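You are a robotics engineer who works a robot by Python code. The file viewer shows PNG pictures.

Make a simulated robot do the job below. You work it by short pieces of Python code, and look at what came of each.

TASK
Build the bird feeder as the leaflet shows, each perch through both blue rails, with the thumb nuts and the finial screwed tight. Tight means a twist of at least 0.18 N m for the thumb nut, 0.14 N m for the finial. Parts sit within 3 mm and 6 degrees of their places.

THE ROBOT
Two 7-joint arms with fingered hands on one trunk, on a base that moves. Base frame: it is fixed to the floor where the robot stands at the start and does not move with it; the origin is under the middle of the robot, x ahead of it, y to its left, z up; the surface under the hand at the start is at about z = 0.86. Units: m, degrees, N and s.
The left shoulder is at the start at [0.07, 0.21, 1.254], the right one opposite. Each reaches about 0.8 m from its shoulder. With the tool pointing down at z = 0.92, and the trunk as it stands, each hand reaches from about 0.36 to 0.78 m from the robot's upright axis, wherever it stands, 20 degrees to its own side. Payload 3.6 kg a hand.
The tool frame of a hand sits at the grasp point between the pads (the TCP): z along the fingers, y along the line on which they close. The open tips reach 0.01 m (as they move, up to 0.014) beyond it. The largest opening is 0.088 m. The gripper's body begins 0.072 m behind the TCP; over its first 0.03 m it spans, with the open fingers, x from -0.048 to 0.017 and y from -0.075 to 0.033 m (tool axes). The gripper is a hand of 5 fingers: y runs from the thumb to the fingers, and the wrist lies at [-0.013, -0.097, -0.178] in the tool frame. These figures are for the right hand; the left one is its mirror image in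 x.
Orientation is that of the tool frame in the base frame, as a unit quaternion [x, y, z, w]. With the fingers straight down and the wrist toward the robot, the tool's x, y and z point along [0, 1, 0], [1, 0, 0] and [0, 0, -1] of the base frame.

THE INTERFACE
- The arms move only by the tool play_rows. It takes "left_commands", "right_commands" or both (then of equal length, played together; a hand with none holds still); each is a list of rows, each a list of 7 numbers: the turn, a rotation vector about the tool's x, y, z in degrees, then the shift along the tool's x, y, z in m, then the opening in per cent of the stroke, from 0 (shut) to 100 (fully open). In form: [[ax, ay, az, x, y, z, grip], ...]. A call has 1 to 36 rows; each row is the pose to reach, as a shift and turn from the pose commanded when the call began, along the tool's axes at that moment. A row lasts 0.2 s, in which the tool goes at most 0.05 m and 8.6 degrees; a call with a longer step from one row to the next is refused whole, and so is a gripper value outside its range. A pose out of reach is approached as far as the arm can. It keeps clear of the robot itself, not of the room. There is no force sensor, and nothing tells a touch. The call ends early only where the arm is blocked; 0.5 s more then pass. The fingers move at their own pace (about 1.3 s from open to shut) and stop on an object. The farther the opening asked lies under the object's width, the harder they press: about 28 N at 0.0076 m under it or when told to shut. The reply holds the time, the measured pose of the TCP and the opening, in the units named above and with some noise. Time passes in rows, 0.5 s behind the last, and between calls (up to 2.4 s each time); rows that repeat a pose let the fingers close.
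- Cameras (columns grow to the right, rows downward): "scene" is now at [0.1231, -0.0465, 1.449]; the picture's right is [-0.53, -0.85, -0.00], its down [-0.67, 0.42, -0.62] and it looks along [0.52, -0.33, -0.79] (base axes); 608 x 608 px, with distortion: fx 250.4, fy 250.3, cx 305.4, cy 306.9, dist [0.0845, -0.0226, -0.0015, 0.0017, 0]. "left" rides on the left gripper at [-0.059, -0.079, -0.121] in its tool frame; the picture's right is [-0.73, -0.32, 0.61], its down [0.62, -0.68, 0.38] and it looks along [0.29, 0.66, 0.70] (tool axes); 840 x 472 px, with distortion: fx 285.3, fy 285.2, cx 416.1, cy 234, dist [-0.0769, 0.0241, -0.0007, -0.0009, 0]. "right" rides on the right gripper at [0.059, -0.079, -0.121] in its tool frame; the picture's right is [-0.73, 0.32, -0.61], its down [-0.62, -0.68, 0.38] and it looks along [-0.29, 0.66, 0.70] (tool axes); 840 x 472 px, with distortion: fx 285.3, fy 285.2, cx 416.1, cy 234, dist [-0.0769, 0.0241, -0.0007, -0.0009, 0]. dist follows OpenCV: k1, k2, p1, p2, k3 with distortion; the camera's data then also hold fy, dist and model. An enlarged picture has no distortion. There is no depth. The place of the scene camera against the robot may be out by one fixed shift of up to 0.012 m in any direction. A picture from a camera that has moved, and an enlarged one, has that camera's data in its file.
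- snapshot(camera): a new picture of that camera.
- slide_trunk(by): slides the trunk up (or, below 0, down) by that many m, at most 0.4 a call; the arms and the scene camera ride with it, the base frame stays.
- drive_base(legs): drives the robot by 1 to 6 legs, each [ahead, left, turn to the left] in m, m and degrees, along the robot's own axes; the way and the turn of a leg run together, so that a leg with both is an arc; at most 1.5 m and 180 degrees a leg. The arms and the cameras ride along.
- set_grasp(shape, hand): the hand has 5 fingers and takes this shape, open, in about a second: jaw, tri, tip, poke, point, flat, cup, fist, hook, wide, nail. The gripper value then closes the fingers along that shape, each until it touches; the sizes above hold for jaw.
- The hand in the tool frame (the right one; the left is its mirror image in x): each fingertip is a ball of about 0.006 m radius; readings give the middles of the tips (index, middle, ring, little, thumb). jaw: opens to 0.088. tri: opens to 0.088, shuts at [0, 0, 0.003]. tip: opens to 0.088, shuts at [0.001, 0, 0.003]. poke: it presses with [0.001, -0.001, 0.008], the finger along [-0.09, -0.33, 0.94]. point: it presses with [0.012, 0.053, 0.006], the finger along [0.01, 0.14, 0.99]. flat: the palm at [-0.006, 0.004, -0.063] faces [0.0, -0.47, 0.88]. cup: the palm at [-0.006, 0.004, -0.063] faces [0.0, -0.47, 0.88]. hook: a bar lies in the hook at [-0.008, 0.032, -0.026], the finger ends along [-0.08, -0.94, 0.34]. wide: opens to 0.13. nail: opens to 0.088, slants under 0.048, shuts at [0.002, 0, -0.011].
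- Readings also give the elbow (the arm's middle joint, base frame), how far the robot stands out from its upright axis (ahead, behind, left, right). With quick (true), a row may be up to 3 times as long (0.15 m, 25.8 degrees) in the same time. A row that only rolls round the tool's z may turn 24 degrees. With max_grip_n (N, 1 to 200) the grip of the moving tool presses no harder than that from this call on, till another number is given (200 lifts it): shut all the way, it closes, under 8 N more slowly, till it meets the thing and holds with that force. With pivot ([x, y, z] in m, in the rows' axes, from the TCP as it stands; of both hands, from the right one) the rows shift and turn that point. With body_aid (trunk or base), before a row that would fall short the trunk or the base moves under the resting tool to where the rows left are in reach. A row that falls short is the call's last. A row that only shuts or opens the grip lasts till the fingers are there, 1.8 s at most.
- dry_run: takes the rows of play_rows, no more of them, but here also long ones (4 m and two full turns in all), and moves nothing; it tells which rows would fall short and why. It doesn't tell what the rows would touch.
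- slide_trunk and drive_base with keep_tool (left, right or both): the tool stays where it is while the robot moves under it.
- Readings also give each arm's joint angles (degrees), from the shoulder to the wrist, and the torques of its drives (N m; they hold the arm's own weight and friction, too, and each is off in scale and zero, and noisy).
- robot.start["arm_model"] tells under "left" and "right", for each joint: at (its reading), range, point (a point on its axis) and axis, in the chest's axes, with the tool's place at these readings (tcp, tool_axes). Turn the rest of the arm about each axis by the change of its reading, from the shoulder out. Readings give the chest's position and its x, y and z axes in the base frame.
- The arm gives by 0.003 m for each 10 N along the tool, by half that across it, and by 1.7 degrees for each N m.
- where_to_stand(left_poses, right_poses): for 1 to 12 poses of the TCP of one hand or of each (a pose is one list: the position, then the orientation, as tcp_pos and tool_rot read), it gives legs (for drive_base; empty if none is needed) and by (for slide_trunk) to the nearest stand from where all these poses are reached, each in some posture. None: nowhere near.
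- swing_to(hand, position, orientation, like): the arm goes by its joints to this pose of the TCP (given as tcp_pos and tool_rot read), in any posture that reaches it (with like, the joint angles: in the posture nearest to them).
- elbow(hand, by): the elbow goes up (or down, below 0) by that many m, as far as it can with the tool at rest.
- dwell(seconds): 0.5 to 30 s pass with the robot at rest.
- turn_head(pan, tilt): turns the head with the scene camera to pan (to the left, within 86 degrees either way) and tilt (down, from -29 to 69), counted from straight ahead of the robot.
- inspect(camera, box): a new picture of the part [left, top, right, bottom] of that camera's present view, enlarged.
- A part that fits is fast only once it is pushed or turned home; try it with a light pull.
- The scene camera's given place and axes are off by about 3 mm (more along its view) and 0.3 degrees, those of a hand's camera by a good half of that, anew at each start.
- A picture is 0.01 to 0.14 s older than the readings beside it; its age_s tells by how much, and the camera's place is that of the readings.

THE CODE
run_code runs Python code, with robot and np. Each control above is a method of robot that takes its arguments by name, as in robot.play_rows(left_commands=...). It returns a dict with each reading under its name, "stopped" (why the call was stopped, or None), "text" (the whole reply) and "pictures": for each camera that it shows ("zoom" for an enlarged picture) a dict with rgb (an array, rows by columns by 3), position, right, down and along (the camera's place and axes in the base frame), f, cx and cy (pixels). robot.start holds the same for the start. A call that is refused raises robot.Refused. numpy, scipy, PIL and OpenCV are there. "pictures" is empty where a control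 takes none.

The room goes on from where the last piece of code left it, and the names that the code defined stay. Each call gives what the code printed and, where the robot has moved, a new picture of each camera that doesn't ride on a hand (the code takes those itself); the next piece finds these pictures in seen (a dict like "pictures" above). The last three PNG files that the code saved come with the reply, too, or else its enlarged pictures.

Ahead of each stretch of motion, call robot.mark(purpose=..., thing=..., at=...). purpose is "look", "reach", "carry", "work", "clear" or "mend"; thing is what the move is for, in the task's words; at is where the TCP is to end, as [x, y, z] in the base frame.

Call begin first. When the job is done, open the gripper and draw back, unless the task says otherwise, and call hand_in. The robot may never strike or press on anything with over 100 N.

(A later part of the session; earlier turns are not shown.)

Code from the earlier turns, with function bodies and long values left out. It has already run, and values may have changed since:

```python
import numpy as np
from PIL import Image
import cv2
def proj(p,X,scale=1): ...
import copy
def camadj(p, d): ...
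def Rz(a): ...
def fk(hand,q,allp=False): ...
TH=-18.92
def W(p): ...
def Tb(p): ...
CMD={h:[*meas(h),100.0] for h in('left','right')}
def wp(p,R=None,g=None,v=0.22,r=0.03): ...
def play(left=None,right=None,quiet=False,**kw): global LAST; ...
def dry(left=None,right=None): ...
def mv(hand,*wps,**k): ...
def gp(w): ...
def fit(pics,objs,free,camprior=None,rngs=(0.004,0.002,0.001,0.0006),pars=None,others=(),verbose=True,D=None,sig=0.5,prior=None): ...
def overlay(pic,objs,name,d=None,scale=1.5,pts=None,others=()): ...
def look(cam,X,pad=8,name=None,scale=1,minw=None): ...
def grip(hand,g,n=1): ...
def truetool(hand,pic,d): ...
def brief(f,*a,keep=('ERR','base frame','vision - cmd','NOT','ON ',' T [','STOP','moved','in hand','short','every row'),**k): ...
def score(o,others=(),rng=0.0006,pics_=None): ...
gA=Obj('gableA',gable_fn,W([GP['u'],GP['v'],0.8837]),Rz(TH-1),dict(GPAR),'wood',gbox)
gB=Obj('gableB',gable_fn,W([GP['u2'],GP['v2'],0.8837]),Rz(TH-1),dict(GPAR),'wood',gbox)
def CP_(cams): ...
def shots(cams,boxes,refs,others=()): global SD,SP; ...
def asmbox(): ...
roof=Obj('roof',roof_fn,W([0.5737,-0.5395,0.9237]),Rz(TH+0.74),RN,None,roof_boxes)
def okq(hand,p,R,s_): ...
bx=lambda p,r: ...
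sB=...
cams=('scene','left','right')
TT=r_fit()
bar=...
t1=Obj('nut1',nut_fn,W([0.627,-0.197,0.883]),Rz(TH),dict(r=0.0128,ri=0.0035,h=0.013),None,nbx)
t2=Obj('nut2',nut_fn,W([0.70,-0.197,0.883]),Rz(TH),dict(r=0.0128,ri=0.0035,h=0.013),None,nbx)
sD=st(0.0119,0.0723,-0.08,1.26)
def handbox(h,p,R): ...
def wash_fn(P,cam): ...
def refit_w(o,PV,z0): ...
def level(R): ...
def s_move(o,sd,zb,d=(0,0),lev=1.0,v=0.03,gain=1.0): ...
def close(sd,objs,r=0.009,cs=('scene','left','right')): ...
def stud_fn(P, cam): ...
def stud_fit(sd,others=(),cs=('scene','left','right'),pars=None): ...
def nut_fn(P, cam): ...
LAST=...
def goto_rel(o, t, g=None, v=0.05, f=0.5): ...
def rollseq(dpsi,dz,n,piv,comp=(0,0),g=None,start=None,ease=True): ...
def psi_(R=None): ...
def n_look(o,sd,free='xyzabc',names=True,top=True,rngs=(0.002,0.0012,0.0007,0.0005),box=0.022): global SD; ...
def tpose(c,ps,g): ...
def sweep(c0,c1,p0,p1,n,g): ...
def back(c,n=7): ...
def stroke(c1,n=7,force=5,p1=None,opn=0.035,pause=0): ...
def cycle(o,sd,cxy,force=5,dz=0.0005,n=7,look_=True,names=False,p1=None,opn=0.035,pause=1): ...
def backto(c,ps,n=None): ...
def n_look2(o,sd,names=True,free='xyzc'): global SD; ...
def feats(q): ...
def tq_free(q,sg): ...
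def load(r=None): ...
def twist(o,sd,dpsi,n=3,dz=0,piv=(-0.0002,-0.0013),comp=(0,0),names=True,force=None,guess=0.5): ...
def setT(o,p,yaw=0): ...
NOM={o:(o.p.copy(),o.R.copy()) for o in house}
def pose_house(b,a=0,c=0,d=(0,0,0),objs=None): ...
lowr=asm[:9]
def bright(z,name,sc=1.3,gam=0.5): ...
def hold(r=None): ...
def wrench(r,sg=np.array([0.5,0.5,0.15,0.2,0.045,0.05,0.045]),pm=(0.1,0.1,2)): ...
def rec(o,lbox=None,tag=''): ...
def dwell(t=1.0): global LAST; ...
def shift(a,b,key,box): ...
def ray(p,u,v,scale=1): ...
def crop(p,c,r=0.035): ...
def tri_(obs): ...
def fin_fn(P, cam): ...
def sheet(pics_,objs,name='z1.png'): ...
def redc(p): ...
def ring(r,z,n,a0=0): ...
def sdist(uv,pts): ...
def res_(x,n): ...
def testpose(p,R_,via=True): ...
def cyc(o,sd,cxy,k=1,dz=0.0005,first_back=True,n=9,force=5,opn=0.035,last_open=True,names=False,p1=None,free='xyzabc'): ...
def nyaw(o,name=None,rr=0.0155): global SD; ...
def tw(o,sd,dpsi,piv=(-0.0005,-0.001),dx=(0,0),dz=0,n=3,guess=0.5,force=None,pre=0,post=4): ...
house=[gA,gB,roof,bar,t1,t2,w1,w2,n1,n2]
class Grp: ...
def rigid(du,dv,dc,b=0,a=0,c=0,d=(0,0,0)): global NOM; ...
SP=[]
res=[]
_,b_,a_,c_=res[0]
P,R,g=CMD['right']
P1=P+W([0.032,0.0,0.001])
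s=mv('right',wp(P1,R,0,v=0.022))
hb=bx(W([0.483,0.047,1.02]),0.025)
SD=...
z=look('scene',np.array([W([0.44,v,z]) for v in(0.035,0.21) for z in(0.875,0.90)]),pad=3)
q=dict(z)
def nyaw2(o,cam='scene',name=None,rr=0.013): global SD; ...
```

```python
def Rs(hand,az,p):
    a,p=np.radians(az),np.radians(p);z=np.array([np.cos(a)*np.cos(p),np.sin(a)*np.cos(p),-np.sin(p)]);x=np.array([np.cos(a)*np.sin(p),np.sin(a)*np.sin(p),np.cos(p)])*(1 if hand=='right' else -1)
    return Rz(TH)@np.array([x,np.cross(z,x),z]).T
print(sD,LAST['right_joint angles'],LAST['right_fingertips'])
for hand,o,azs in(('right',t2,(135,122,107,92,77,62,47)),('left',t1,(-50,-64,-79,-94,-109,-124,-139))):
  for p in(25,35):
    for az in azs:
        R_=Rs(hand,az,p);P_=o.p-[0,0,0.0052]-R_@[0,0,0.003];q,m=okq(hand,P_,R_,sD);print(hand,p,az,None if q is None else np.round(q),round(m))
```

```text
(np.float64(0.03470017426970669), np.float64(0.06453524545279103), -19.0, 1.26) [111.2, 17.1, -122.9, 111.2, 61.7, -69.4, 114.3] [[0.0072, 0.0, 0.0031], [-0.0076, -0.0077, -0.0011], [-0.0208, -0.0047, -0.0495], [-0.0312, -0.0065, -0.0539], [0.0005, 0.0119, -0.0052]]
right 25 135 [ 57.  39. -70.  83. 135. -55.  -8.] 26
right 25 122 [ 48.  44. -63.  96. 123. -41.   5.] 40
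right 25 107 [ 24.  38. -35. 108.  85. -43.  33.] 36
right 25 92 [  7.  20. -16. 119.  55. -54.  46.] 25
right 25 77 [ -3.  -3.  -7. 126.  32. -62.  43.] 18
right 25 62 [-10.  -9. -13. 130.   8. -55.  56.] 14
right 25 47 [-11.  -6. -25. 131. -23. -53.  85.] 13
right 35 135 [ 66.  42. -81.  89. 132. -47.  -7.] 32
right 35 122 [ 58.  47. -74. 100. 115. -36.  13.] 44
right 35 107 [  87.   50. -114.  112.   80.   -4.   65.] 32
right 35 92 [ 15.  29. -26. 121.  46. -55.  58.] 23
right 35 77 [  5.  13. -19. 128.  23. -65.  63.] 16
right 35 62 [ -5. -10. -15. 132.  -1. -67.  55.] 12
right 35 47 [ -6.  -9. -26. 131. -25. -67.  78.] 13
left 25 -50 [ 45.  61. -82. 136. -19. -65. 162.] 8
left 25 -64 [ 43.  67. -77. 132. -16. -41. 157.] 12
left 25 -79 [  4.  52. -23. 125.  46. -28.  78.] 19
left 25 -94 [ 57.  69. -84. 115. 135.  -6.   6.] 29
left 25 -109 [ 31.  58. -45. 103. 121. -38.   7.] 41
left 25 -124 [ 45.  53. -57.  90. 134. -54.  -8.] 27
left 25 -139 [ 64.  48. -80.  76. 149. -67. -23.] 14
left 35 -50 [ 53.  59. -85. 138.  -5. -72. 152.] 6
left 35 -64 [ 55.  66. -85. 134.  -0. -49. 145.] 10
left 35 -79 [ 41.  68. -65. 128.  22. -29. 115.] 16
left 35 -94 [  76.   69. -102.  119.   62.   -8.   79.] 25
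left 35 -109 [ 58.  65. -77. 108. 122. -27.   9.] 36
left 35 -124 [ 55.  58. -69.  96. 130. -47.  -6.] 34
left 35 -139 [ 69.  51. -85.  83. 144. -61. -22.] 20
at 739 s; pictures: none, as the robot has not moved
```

```python
P,R,g=CMD['right'];AZ=122;PIT=30;Rg=Rs('right',AZ,PIT);Pg=t2.p-[0,0,0.0052]-Rg@[0,0,0.003];Ppre=Pg-Rg[:,2]*0.045+[0,0,0.015]
s=mv('right',wp(P+W([0.003,-0.004,0.032]),Rs('right',82,84),0,v=0.1,r=0.015),wp(Ppre,Rg,gp(0.04),v=0.1))
for p,R_,g_ in s:
    hb=handbox('right',p,R_);print(Tb(p).round(3),Tb(R_[:,2]).round(2),round(g_),'leaf clr',np.hypot(np.maximum(0.627-hb[:,0],0),np.maximum(-0.074-hb[:,1],0)).min().round(3),'zmin',hb[:,2].min().round(3))
s2=[(Pg,Rg,40)]+[(Pg,Rs('right',a,PIT),40) for a in(114,106,98,90,82,75)]
r=dry(right=s+s2)
```

```text
[0.516 0.038 1.037] [ 0.    0.03 -1.  ] 0 leaf clr 0.063 zmin 1.027
[0.517 0.033 1.056] [ 0.01  0.1  -1.  ] 0 leaf clr 0.063 zmin 1.042
[0.516 0.031 1.058] [-0.01  0.19 -0.98] 4 leaf clr 0.063 zmin 1.039
[0.515 0.029 1.059] [-0.05  0.29 -0.95] 10 leaf clr 0.061 zmin 1.034
[0.513 0.027 1.061] [-0.1   0.39 -0.92] 15 leaf clr 0.056 zmin 1.03
[0.512 0.025 1.061] [-0.15  0.47 -0.87] 20 leaf clr 0.049 zmin 1.026
[0.511 0.023 1.062] [-0.21  0.55 -0.81] 25 leaf clr 0.043 zmin 1.023
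[0.509 0.02  1.062] [-0.27  0.61 -0.74] 30 leaf clr 0.037 zmin 1.02
[0.507 0.018 1.063] [-0.33  0.67 -0.67] 35 leaf clr 0.032 zmin 1.018
[0.506 0.015 1.063] [-0.39  0.71 -0.59] 40 leaf clr 0.027 zmin 1.017
[0.504 0.013 1.063] [-0.44  0.73 -0.52] 44 leaf clr 0.023 zmin 1.017
[0.504 0.012 1.063] [-0.46  0.73 -0.5 ] 45 leaf clr 0.022 zmin 1.017
every row is in reach
right fingertips at the last pose, as now bent (base frame): [[0.475, -0.109, 1.03], [0.463, -0.115, 1.019], [0.438, -0.155, 1.031], [0.432, -0.162, 1.025], [0.481, -0.124, 1.029]]
at 741 s; pictures: scene
```

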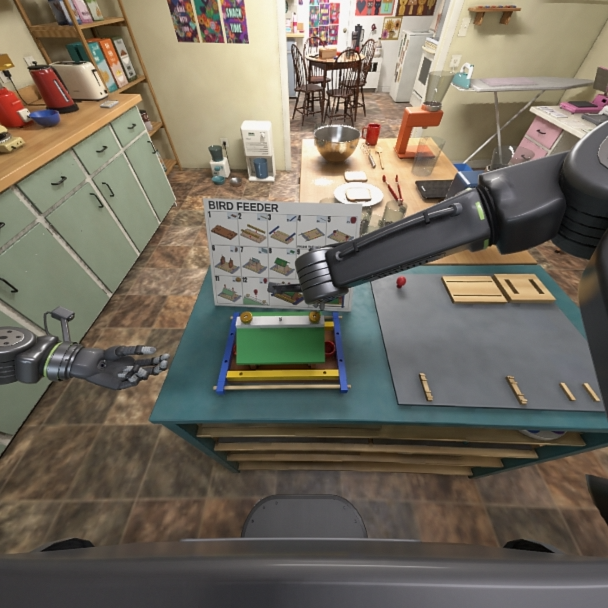

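```python
robot.mark(purpose="reach",thing="right thumb nut (pinch from the side to finish tightening)",at=Pg.tolist())
r=play(right=s,max_grip_n=20)
LAST=robot.set_grasp(shape='tip',hand='right');CMD['right'][2]=100.0;print(LAST['right_fingertips'],LAST['right_opening'],LAST['time'])
n_look(t2,sB,free='xyz',box=0.05)
```

```text
t 743.7 stopped: None
  right T [0.504  0.0123 1.0644] err mm [ 0.1 -0.1  1.1] deg [-0.14 -0.39  0.26] open 0.0346 q [72.6, 51.3, -86.6, 95.8, 140.8, -37.4, -2.9] tq [17.14, 2.06, 4.6, 0.93, 0.29, 0.15, -0.02]
[[0.0015, 0.0489, 0.0018], [-0.0081, -0.0019, -0.0364], [-0.021, -0.0056, -0.0459], [-0.0312, -0.0071, -0.052], [-0.0001, -0.0492, 0.0026]] 0.0767 744.6
nut2 T[0.482  0.0479 1.0297] yaw 121.99 ry 0.00 rx 0.00 | in true tool [-8.1  0.9 53.4] true-cmd [-0.5 -0.6  0.4] psi 32.0
   bar T[0.4828 0.1237 1.013 ] yaw 0.67 ry -0.07 rx 0.18 | roof T[0.4822 0.1238 1.0015] yaw 0.40 ry -0.05 rx -0.10 | gableA T[0.4824 0.1975 0.8785] yaw -0.30 ry -0.16 rx -0.13 | gableB T[0.4824 0.0477 0.8785] yaw -180.00 ry 0.24 rx 0.56
at 745 s; pictures: scene, z1.png, z2.png, z3.png
```

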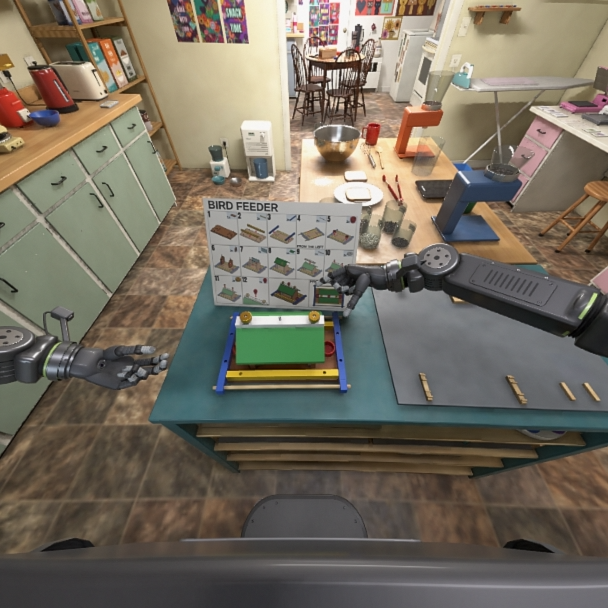

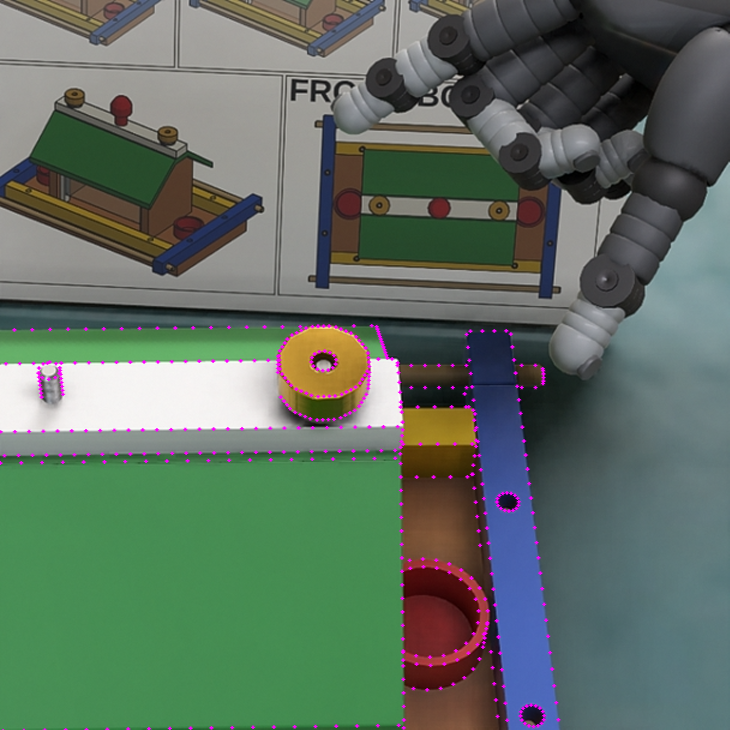

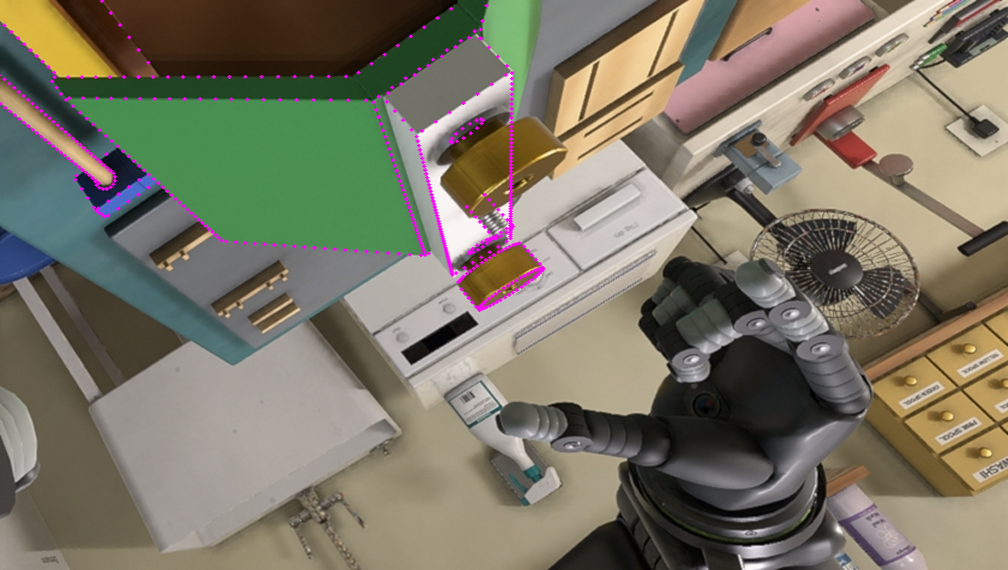

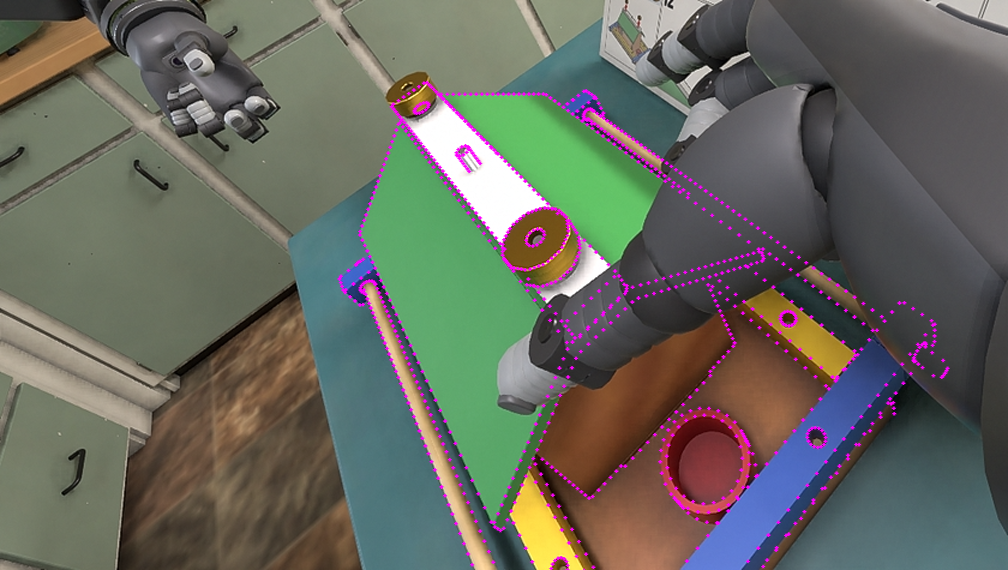

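```python
cam=camadj(SP[0][0],SD['scene']);P,R=TT['right'];K={}
for nm,(u,v),x in[('mid PIP',(468,97),-0.001),('mid DIP',(519,152),-0.001),('idx DIP',(385,78),0.008),('thumb IP',(609,280),0.007)]:
    o_,d=ray(cam,u,v,1.2);o_=R.T@(o_-P);d=R.T@d;p=o_+d*(x-o_[0])/d[0];K[nm]=p;print(nm,(p*1000).round(1))
cl=camadj(SP[2][0],SD['left'])
for nm,a,b_ in[('mid PIP',(468,97),(757,323)),('mid DIP',(519,152),(690,360))]:
    X=tri_([(cam,((a[0]+.5)/1.2-.5,(a[1]+.5)/1.2-.5)),(cl,((b_[0]+.5)/1.2-.5,(b_[1]+.5)/1.2-.5))]);K[nm]=R.T@(X-P);print('tri',nm,(K[nm]*1000).round(1))
def cyl_pts(c,x0,x1,r=0.0075):
    a=np.radians(np.arange(0,360,20));return np.vstack([np.stack([x+0*a,c[1]+r*np.cos(a),c[2]+r*np.sin(a)],1) for x in np.linspace(x0,x1,4)])
KP=np.vstack([cyl_pts(K['mid PIP'],-0.001,-0.016),cyl_pts(K['mid DIP'],-0.001,-0.015),cyl_pts((K['mid PIP']+K['mid DIP'])/2,-0.002,-0.014,0.007),cyl_pts([0,0.021,-0.032],-0.015,-0.030),cyl_pts([0,-0.003,-0.033],-0.015,-0.029),cyl_pts([0,0.021,-0.045],-0.027,-0.041),cyl_pts([0,-0.005,-0.0385],-0.026,-0.039)])
def gaps(hand,o,P_,R_):
    X=P_+(KP*[1 if hand=='right' else -1,1,1])@R_.T;d=X-o.p;gn=np.hypot(np.maximum(np.hypot(d[:,0],d[:,1])-0.0128,0),np.maximum(d[:,2],0)).min()
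    L=bar.loc(X);gb=np.linalg.norm(np.maximum(np.stack([np.abs(L[:,0])-0.012,np.abs(L[:,1])-0.098,L[:,2]],1),0),axis=1).min()
    L=roof.loc(X);top=-np.maximum(np.abs(L[:,0])-0.014,0)*0.81;gr=np.hypot(np.maximum(L[:,2]-top,0)*0.78,np.maximum(np.abs(L[:,1])-0.098,0)).min();return np.round(np.array([gn,gb,gr])*1000,1)
for pit in(30,36):
  for az in(122,105,90,75):
    R_=Rs('right',az,pit);print(pit,az,gaps('right',t2,t2.p-[0,0,0.0052]-R_@[0.0007,0,0.003],R_))
```

```text
mid PIP [ -1.   27.  -24.6]
mid DIP [ -1.    3.1 -23.8]
idx DIP [  8.   44.4 -11.6]
thumb IP [  7.  -46.9 -16.6]
tri mid PIP [ -2.5  28.5 -25. ]
tri mid DIP [ -2.    3.7 -23.9]
30 122 [ 6.   8.1 15. ]
30 105 [ 6.   8.  14.8]
30 90 [ 6.   8.4 15.1]
30 75 [ 6.   8.4 15. ]
36 122 [ 6.4 10.7 17.1]
36 105 [ 6.4 10.7 16.9]
36 90 [ 6.4 11.  17.1]
36 75 [ 6.4 10.9 17.1]
at 745 s; pictures: none, as the robot has not moved
```

```python
P,R,g=CMD['right'];Rg=Rs('right',AZ,PIT);GP=np.array([0.0007,-0.0003,0.003]);off=TT['right'][0]-P
Pg=t2.p-[0,0,0.0052]-Rg@GP-off
s=mv('right',wp(Pg-Rg[:,2]*0.018+[0,0,0.002],Rg,gp(0.045),v=0.07,r=0.008),wp(Pg,Rg,gp(0.036),v=0.04))
r=play(right=s,max_grip_n=20)
def side(o,sd,hand='right',names=True,yaw=True):
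    R0=o.R.copy();brief(n_look,o,sd,free='xyzc',names=names,keep=('bar',));o.R=R0
    z=[p for p,g in SP if g==hand][0];P,R=truetool(hand,z,SD[hand]);TT[hand]=(P,R);ft=np.array(LAST[hand+'_fingertips'])[[0,4]]
    c=o.p-[0,0,0.0052];print(o,'| band centre in true tool',(R.T@(c-P)*1000).round(1),'true-cmd',(Tb(P-CMD[hand][0])*1000).round(1),'tips',(ft*1000).round(1).tolist(),'tip heights',(((P+ft@R.T)-c)[:,2]*1000).round(1),'open',LAST[hand+'_opening'],'t',LAST['time'])
side(t2,sB)
```

```text
t 746.5 stopped: None
  right T [0.4863 0.0453 1.0233] err mm [ 2.  -0.9 -1.7] deg [-0.07 -0.37  0.43] open 0.0339 q [69.1, 48.0, -89.7, 97.7, 139.2, -30.2, -4.7] tq [17.04, 2.05, 4.41, 1.32, 0.19, 0.13, 0.01]
   bar T[0.4828 0.1236 1.0128] yaw 0.70 ry -0.07 rx 0.24 | roof T[0.4819 0.1236 1.0013] yaw 0.38 ry -0.26 rx 0.01 | gableA T[0.4823 0.1976 0.8785] yaw -0.30 ry -0.16 rx -0.15 | gableB T[0.4823 0.0479 0.8785] yaw -180.00 ry -0.06 rx 0.43
nut2 T[0.4821 0.0477 1.0295] yaw 121.99 ry 0.00 rx 0.00 | band centre in true tool [ 2.3 -1.7  3.8] true-cmd [ 1.6 -1.4 -0.7] tips [[1.3, 20.3, 2.8], [0.2, -24.4, 1.8]] tip heights [-0.2 -0.9] open 0.0339 t 746.5
at 747 s; pictures: scene, z1.png, z2.png, z3.png
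```

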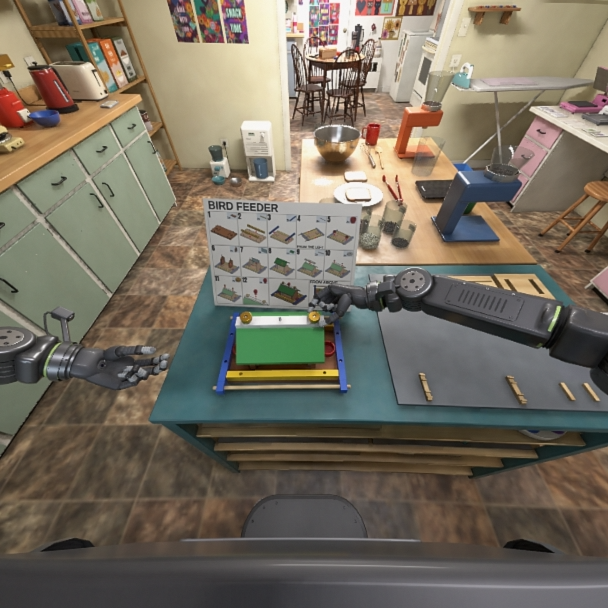

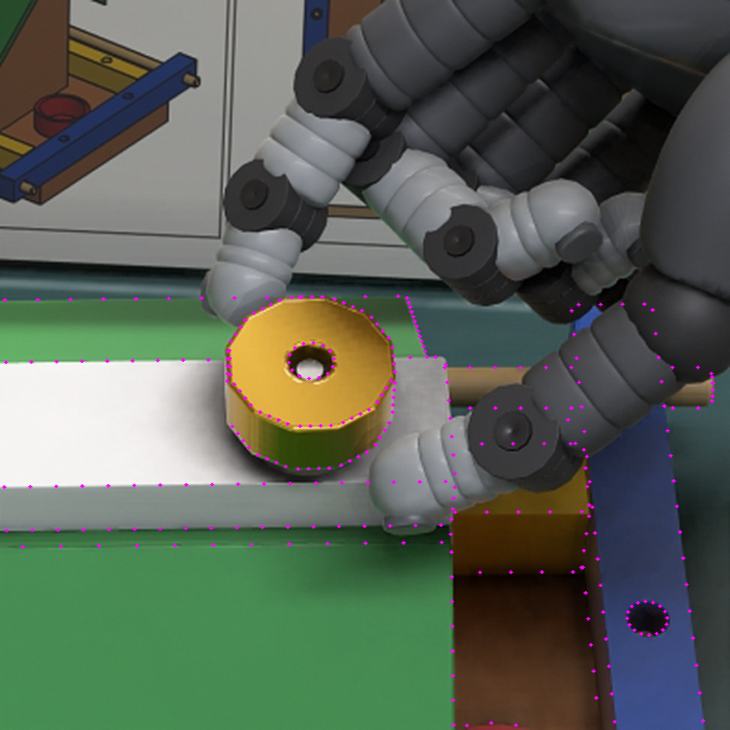

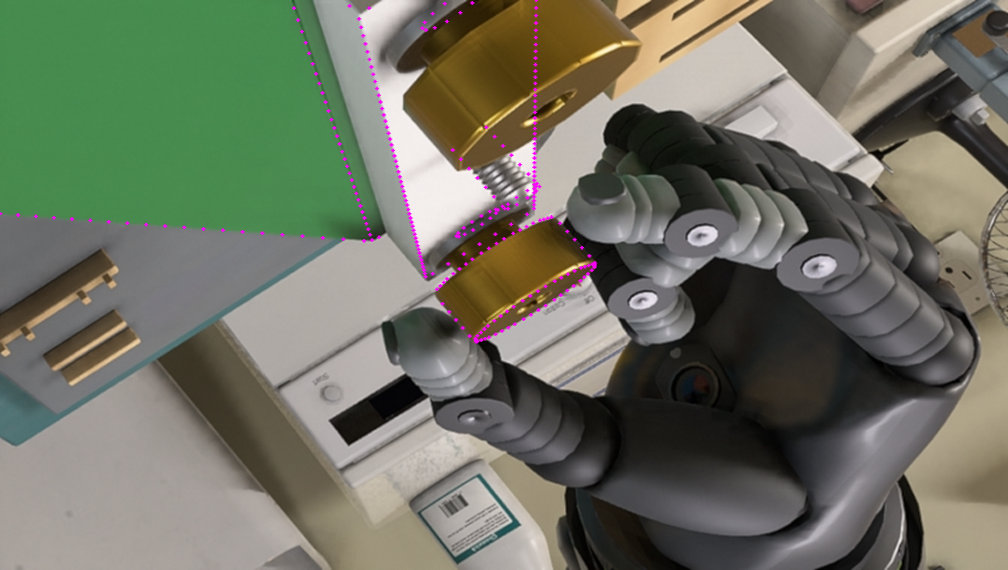

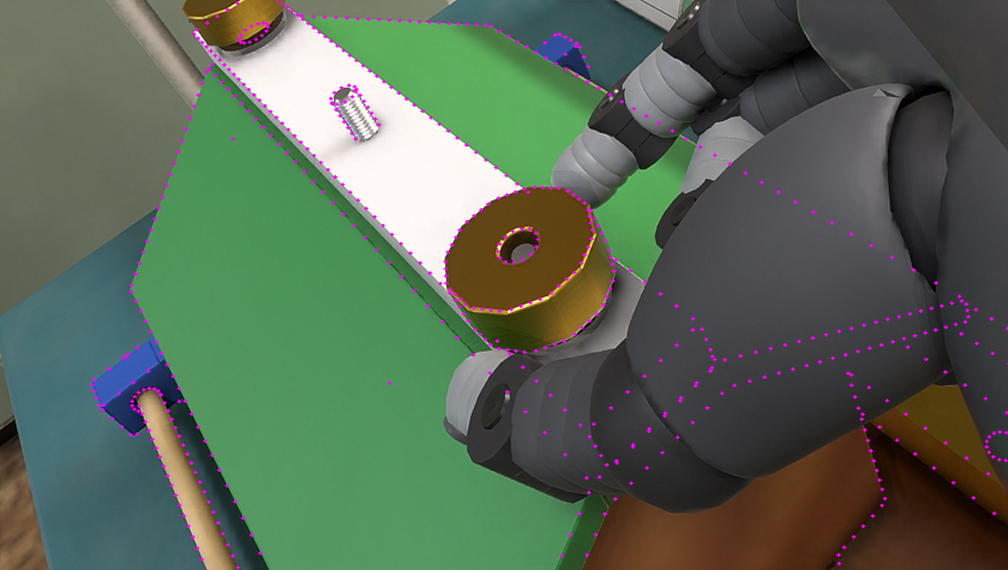

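```python
def tipview(o,hand='right',r=0.03):
    P,R=TT[hand];ft=np.array(LAST[hand+'_fingertips'])[[0,4]];X=P+ft@R.T
    for j,c in enumerate(cams):
        z=look(c,bx(o.p-[0,0,0.005],r*0.7),pad=2);cam=camadj(z,SD[c]);im=overlay(z,[o],None,SD[c],scale=1.1)
        for x in X:
            u,v=proj(cam,x,1.1)[0];rad=0.006*cam['f']*1.1/((x-cam['position'])@cam['along']);cv2.circle(im,(int(u),int(v)),int(rad),(0,255,0),1,cv2.LINE_AA)
        for u,v in proj(cam,np.linspace(X[0],X[1],30)+[0,0,o.p[2]-X[:,2].mean()],1.1): cv2.circle(im,(int(u),int(v)),1,(0,255,255),-1)
        Image.fromarray(im).save(f'z{j+1}.png')
tipview(t2)
```

```text
at 747 s; pictures: z1.png, z2.png, z3.png
```

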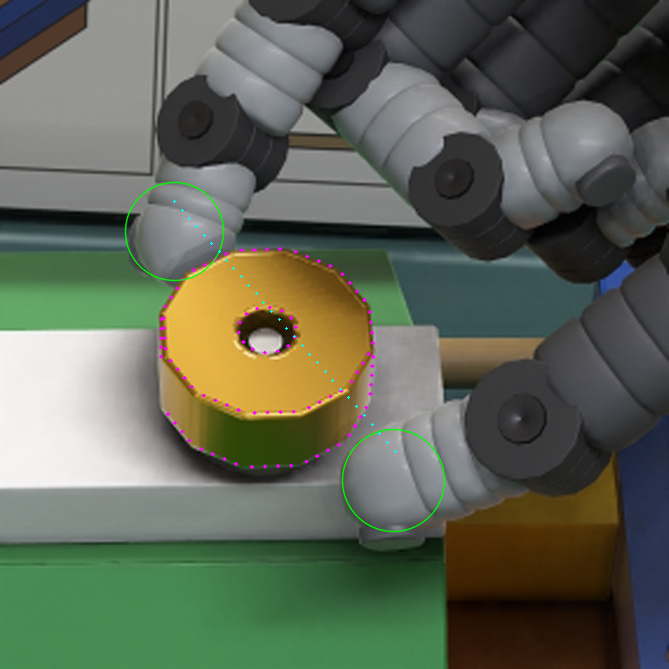

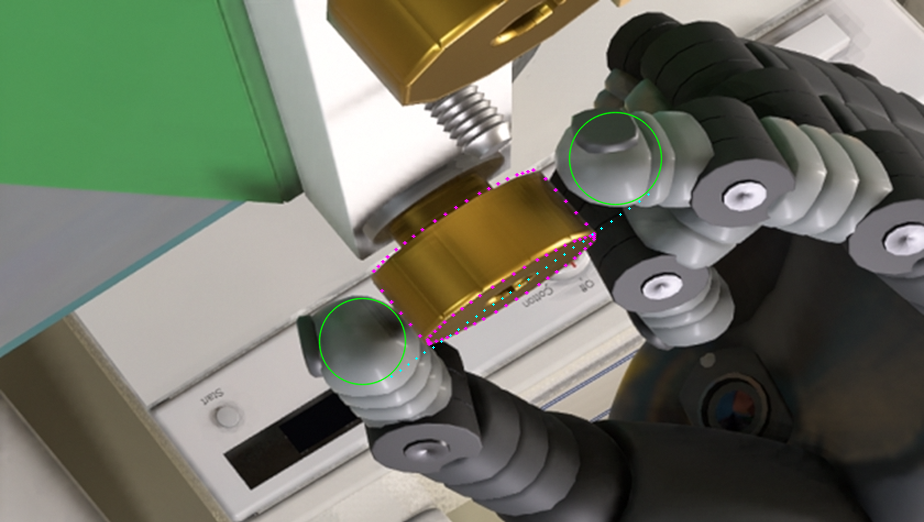

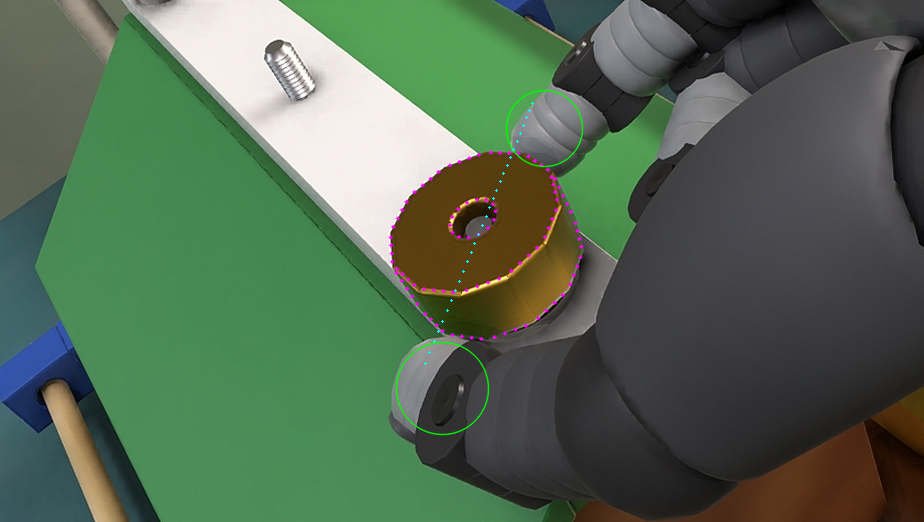

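```python
P,R,g=CMD['right'];fw=R[:,2]*[1,1,0];fw/=np.linalg.norm(fw);P1=P+fw*0.0018+[0,0,0.0004]
robot.mark(purpose="work",thing="right thumb nut (tighten)",at=P1.tolist())
r=play(right=[(P1,R,g),(P1,R,gp(0.0185))],max_grip_n=22);side(t2,sB,names=False);nyaw(t2);tipview(t2);print(wrench(LAST)[0].round(2))
```

```text
t 748.2 stopped: None
  right T [0.4836 0.0497 1.0249] err mm [ 0.3  2.  -0.5] deg [-0.11 -0.46  0.4 ] open 0.0201 q [69.2, 47.9, -89.9, 98.3, 138.9, -29.6, -4.1] tq [16.75, 4.34, 4.5, -0.27, 0.08, 0.22, -0.13]
   bar T[0.4837 0.1231 1.0128] yaw 1.05 ry 0.01 rx 0.31 | roof T[0.4827 0.1232 1.0015] yaw 0.70 ry -0.12 rx 0.04 | gableA T[0.4824 0.1973 0.8785] yaw -0.30 ry 0.07 rx 0.02 | gableB T[0.4828 0.0477 0.8785] yaw -180.00 ry -0.44 rx 0.14
nut2 T[0.4833 0.0471 1.0294] yaw 121.99 ry 0.00 rx 0.00 | band centre in true tool [-2.1 -0.7 -0.6] true-cmd [-0.3  1.1  0.3] tips [[-0.3, 16.0, 3.9], [-0.5, -14.6, 2.0]] tip heights [-0.7 -0. ] open 0.0201 t 748.2
yaw [(np.float64(122.5), np.float64(40.8)), (np.float64(122.6), np.float64(40.7)), (np.float64(122.6), np.float64(40.7)), (np.float64(124.7), np.float64(38.5)), (np.float64(112.8), np.float64(29.9))]
[-2.37 -2.09 -4.12 -0.02  0.1  -0.11]
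at 748 s; pictures: scene, z1.png, z2.png, z3.png
```

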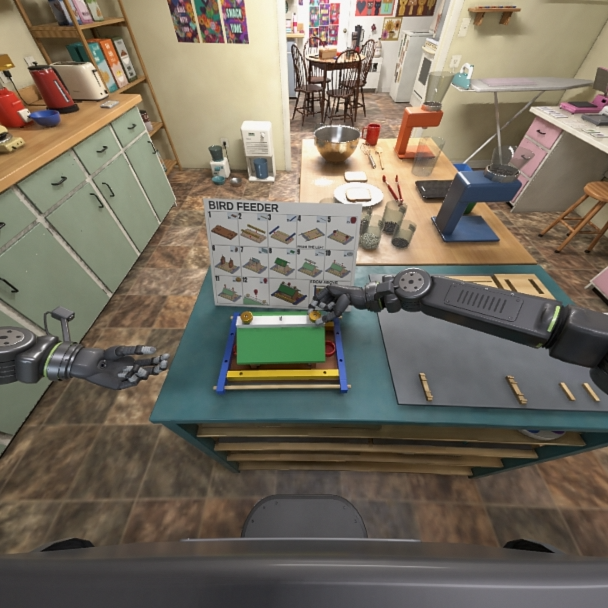

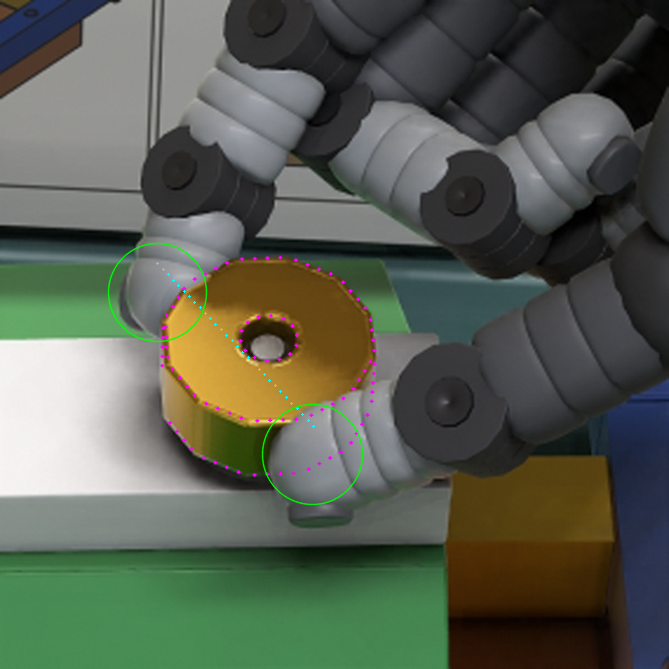

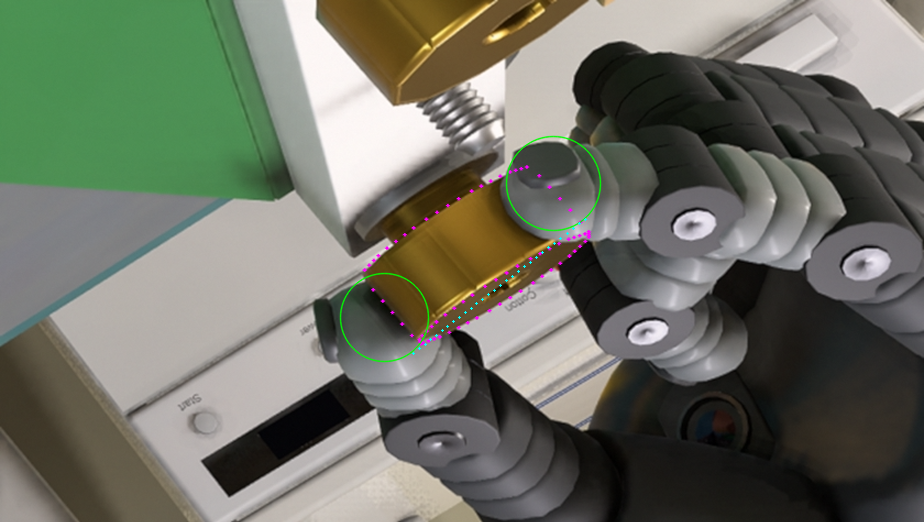

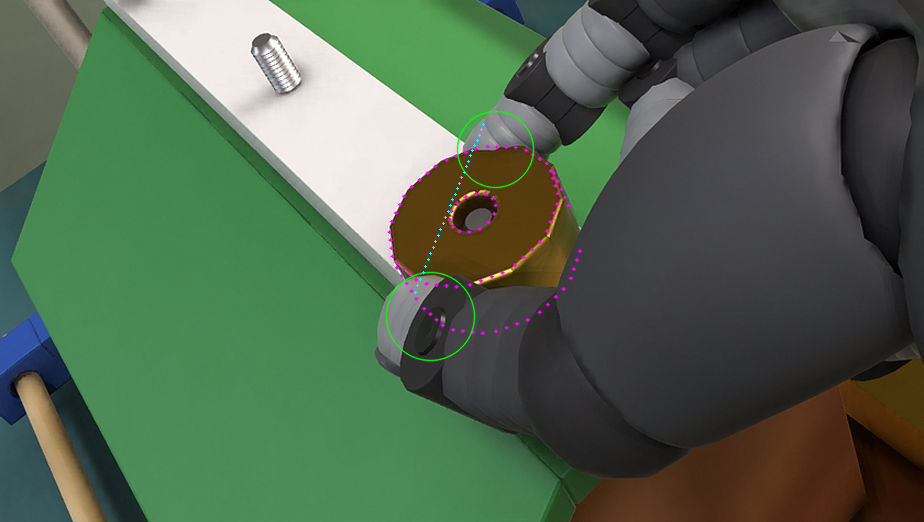

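```python
P,R,g=CMD['right'];P1=P-fw*0.0013
r=play(right=[(P,R,gp(0.031)),(P1,R,gp(0.031))]+[(P1,R,gp(0.031))]*4,max_grip_n=22);side(t2,sB,names=False);tipview(t2);print(wrench(LAST)[0].round(2))
```

```text
t 750.1 stopped: None
  right T [0.4852 0.0452 1.0258] err mm [ 1.1 -1.5  0.4] deg [-0.11 -0.3   0.29] open 0.0301 q [69.2, 48.2, -89.8, 98.1, 138.9, -29.9, -4.2] tq [17.41, 2.09, 4.2, 1.17, 0.23, 0.12, -0.01]
   bar T[0.4834 0.1233 1.0128] yaw 1.03 ry -0.22 rx 0.29 | roof T[0.4824 0.1233 1.0013] yaw 0.66 ry -0.25 rx -0.01 | gableA T[0.4824 0.1972 0.8785] yaw -0.30 ry -0.01 rx -0.01 | gableB T[0.483  0.0477 0.8785] yaw -180.00 ry -0.32 rx -0.07
nut2 T[0.483  0.0473 1.0296] yaw 122.52 ry 0.00 rx 0.00 | band centre in true tool [ 0.2 -0.2  2.8] true-cmd [ 0.5 -1.3  0.2] tips [[0.3, 20.4, 2.4], [0.2, -22.0, 3.1]] tip heights [ 0.4 -0.2] open 0.0301 t 750.1
[-0.41 -0.19  0.16 -0.01  0.02  0.02]
at 750 s; pictures: scene, z1.png, z2.png, z3.png
```

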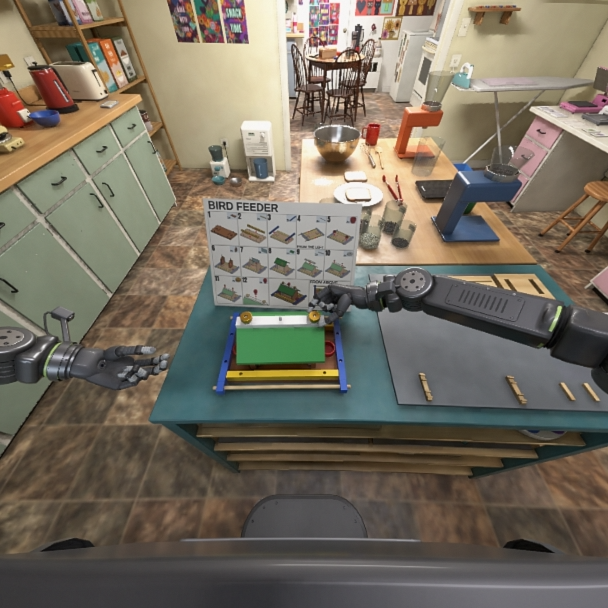

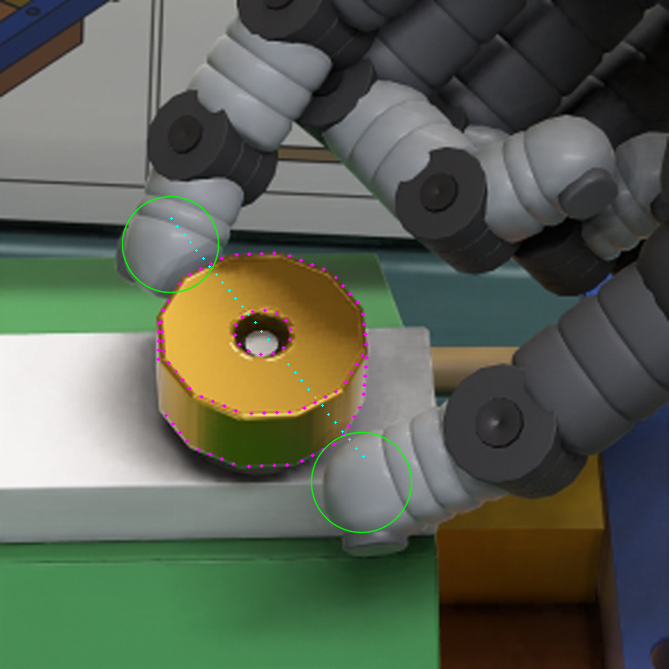

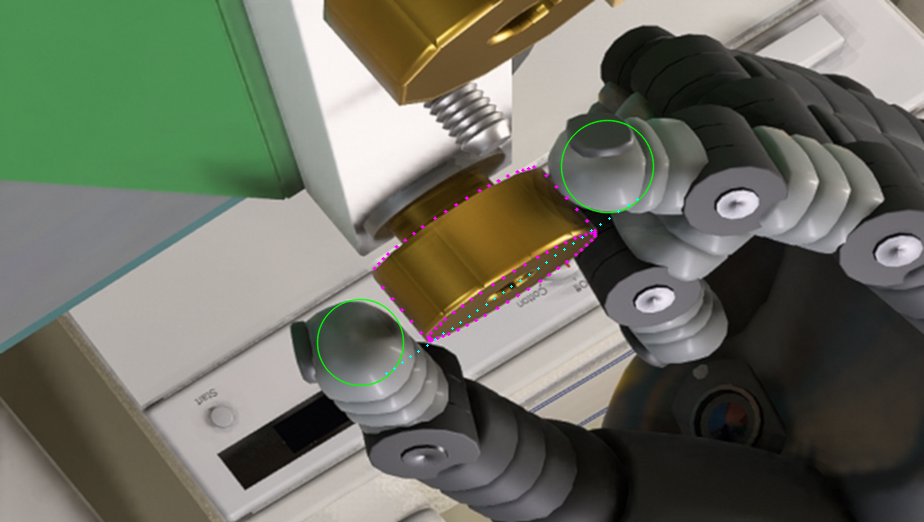

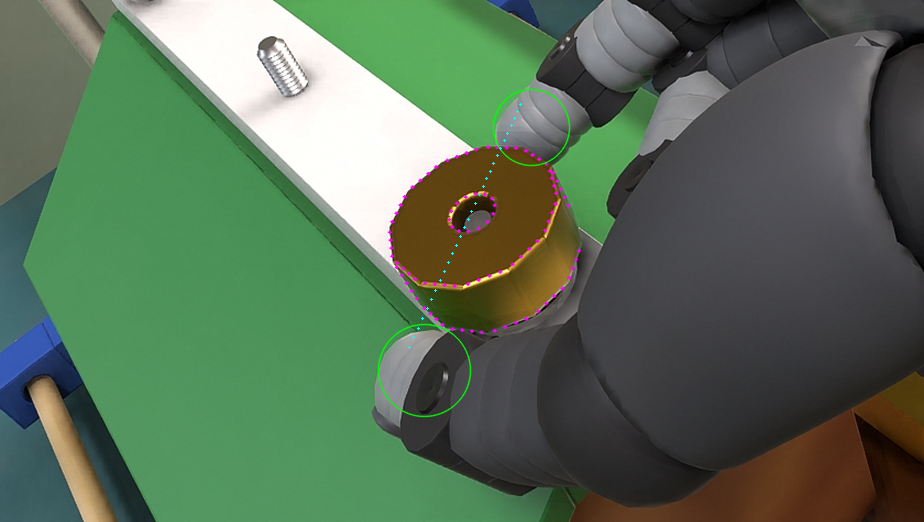

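```python
r=play(right=grip('right',gp(0.0185)),max_grip_n=22);side(t2,sB,names=False);nyaw(t2);tipview(t2);print(wrench(LAST)[0].round(2))
```

```text
t 752.3 stopped: None
  right T [0.4845 0.0465 1.0253] err mm [ 0.5 -0.1 -0.1] deg [-0.11 -0.3   0.29] open 0.0213 q [69.4, 48.1, -89.9, 98.3, 138.8, -29.7, -4.0] tq [17.8, 1.22, 4.29, 2.18, 0.33, -0.09, 0.0]
   bar T[0.4829 0.1233 1.0126] yaw 0.71 ry -0.29 rx 0.40 | roof T[0.482  0.1232 1.0013] yaw 0.28 ry -0.26 rx 0.02 | gableA T[0.4824 0.1972 0.8785] yaw -0.30 ry -0.06 rx -0.02 | gableB T[0.4825 0.0477 0.8785] yaw -180.00 ry 0.07 rx 0.08
nut2 T[0.482  0.0473 1.0294] yaw 122.52 ry 0.00 rx 0.00 | band centre in true tool [-0.2 -1.3  3. ] true-cmd [ 0.4 -0.8  0.4] tips [[-0.1, 17.3, 3.4], [-0.6, -17.5, 2.3]] tip heights [-0.1 -0.1] open 0.0213 t 752.3
yaw [(np.float64(122.1), np.float64(54.8)), (np.float64(122.1), np.float64(54.8)), (np.float64(122.1), np.float64(54.8)), (np.float64(133.9), np.float64(33.5)), (np.float64(110.1), np.float64(33.4))]
[ 1.19 -0.59  1.44 -0.   -0.04  0.  ]
at 752 s; pictures: scene, z1.png, z2.png, z3.png
```

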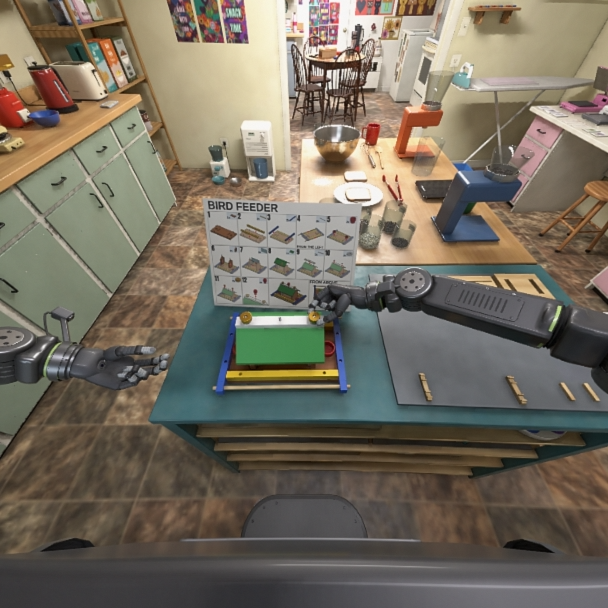

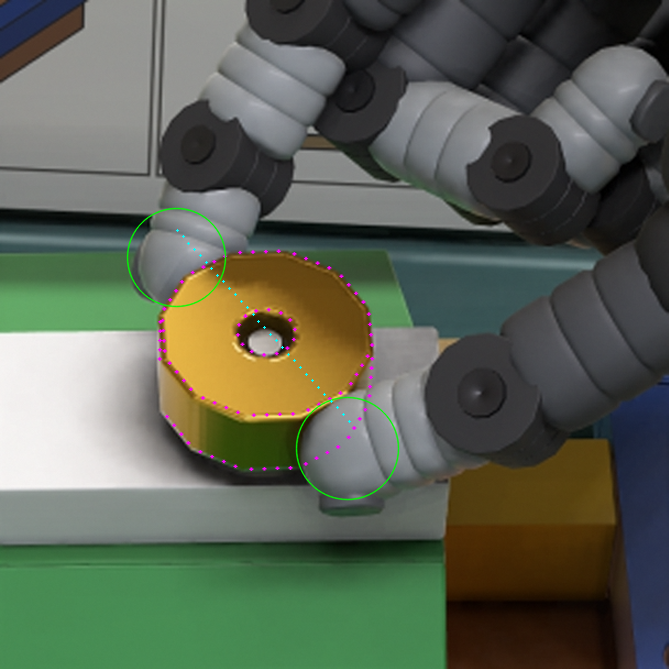

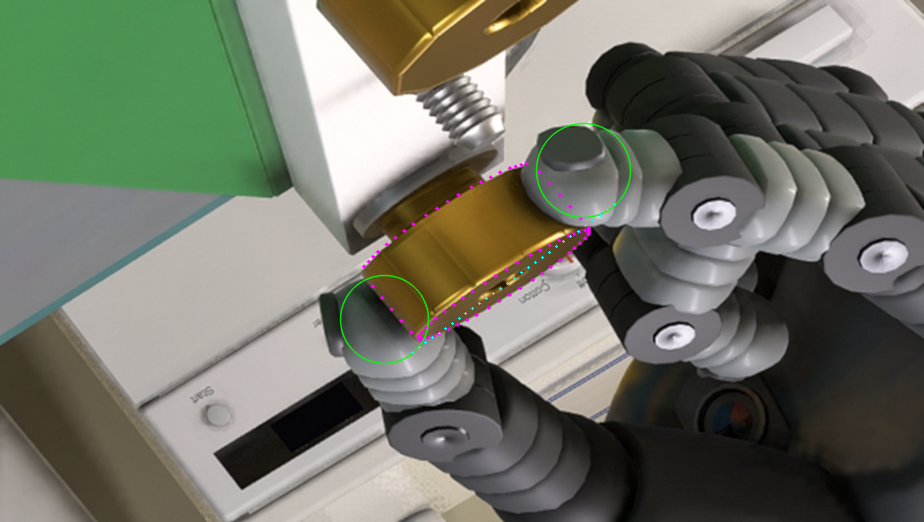

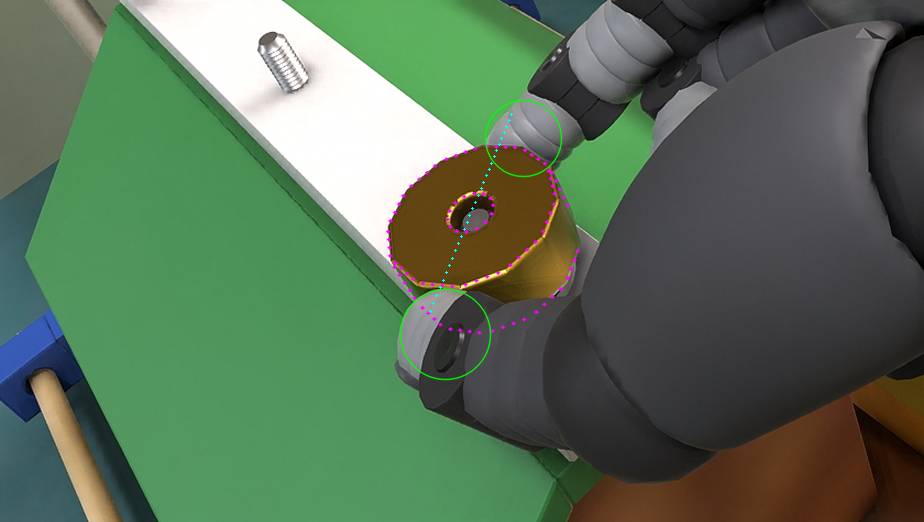

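```python
def swing(hand,o,da,n,piv=None,shift=(0,0,0),post=0):
    P,R,g=CMD[hand];c=P+R@(piv if piv is not None else TT[hand][1].T@(o.p-TT[hand][0]));out=[]
    for a in np.arange(1,n+1)/n: M=Rz(da*a);out.append((c+M@(P-c)+np.array(shift)*a,M@R,g))
    return out+[out[-1]]*post
def vt(r=None):
    r=r or LAST;q=np.array(r['right_joint angles']);p,R,pts,axs=fk('right',q,True);Rc=np.array(r['chest axes']).T;R_=Rc@R;axs_=axs@Rc.T
    c=p+R@np.array([0,-0.001,0.003]);J=np.vstack([(np.cross(axs,c-pts)@Rc.T).T,axs_.T]);dt=np.array(r['right_joint torques'])-tq_free(q,np.zeros(7));sg=np.array([0.3,0.3,0.12,0.15,0.03,0.03,0.025])
    A=np.vstack([J.T/sg[:,None],np.diag([1/15,1/15,1/15,1/0.03,1/0.03,1/2])]);w=np.linalg.lstsq(A,np.r_[dt/sg,np.zeros(6)],rcond=None)[0]
    print('dt',dt.round(2),'F(T)',Tb(w[:3]).round(1),'M',w[3:].round(3),'sd',np.sqrt(np.linalg.inv(A.T@A)[5,5]).round(3))
vt()
r=play(right=swing('right',t2,-14,3,post=2),max_grip_n=22);t2.R=Rz(-5)@t2.R;side(t2,sB,names=False);nyaw(t2);tipview(t2);vt()
```

```text
dt [ 0.64 -0.71 -0.21  0.94  0.08 -0.25  0.01] F(T) [-1.3  1.2  0.3] M [-0.011 -0.003  0.039] sd 0.083
t 753.9 stopped: None
  right T [0.4845 0.0457 1.0246] err mm [ 0.9 -0.4 -0.8] deg [-0.04 -0.16  0.19] open 0.0204 q [78.3, 51.9, -104.3, 109.3, 130.1, -7.3, 12.8] tq [17.68, 1.96, 4.51, 0.96, 0.09, 0.37, 0.05]
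   bar T[0.4832 0.1236 1.0126] yaw 0.96 ry -0.08 rx 0.32 | roof T[0.4822 0.1237 1.0014] yaw 0.56 ry -0.24 rx -0.02 | gableA T[0.4823 0.1973 0.8785] yaw -0.30 ry -0.03 rx -0.19 | gableB T[0.4827 0.0481 0.8785] yaw -180.00 ry -0.02 rx -0.01
nut2 T[0.4825 0.0477 1.0295] yaw 117.14 ry 0.00 rx 0.00 | band centre in true tool [ 0.5 -1.1  2.8] true-cmd [ 0.8 -0.7 -0.2] tips [[1.5, 16.2, 2.2], [0.1, -15.5, 2.3]] tip heights [ 1.2 -0.1] open 0.0204 t 753.9
yaw [(np.float64(122.9), np.float64(51.3)), (np.float64(123.0), np.float64(50.8)), (np.float64(123.0), np.float64(50.8)), (np.float64(118.6), np.float64(40.5)), (np.float64(100.1), np.float64(37.1))]
dt [ 1.61  0.79  0.15 -0.1   0.03  0.08  0.06] F(T) [-0.7 -2.3  1.6] M [-0.007 -0.001 -0.074] sd 0.077
at 754 s; pictures: scene, z1.png, z2.png, z3.png
```

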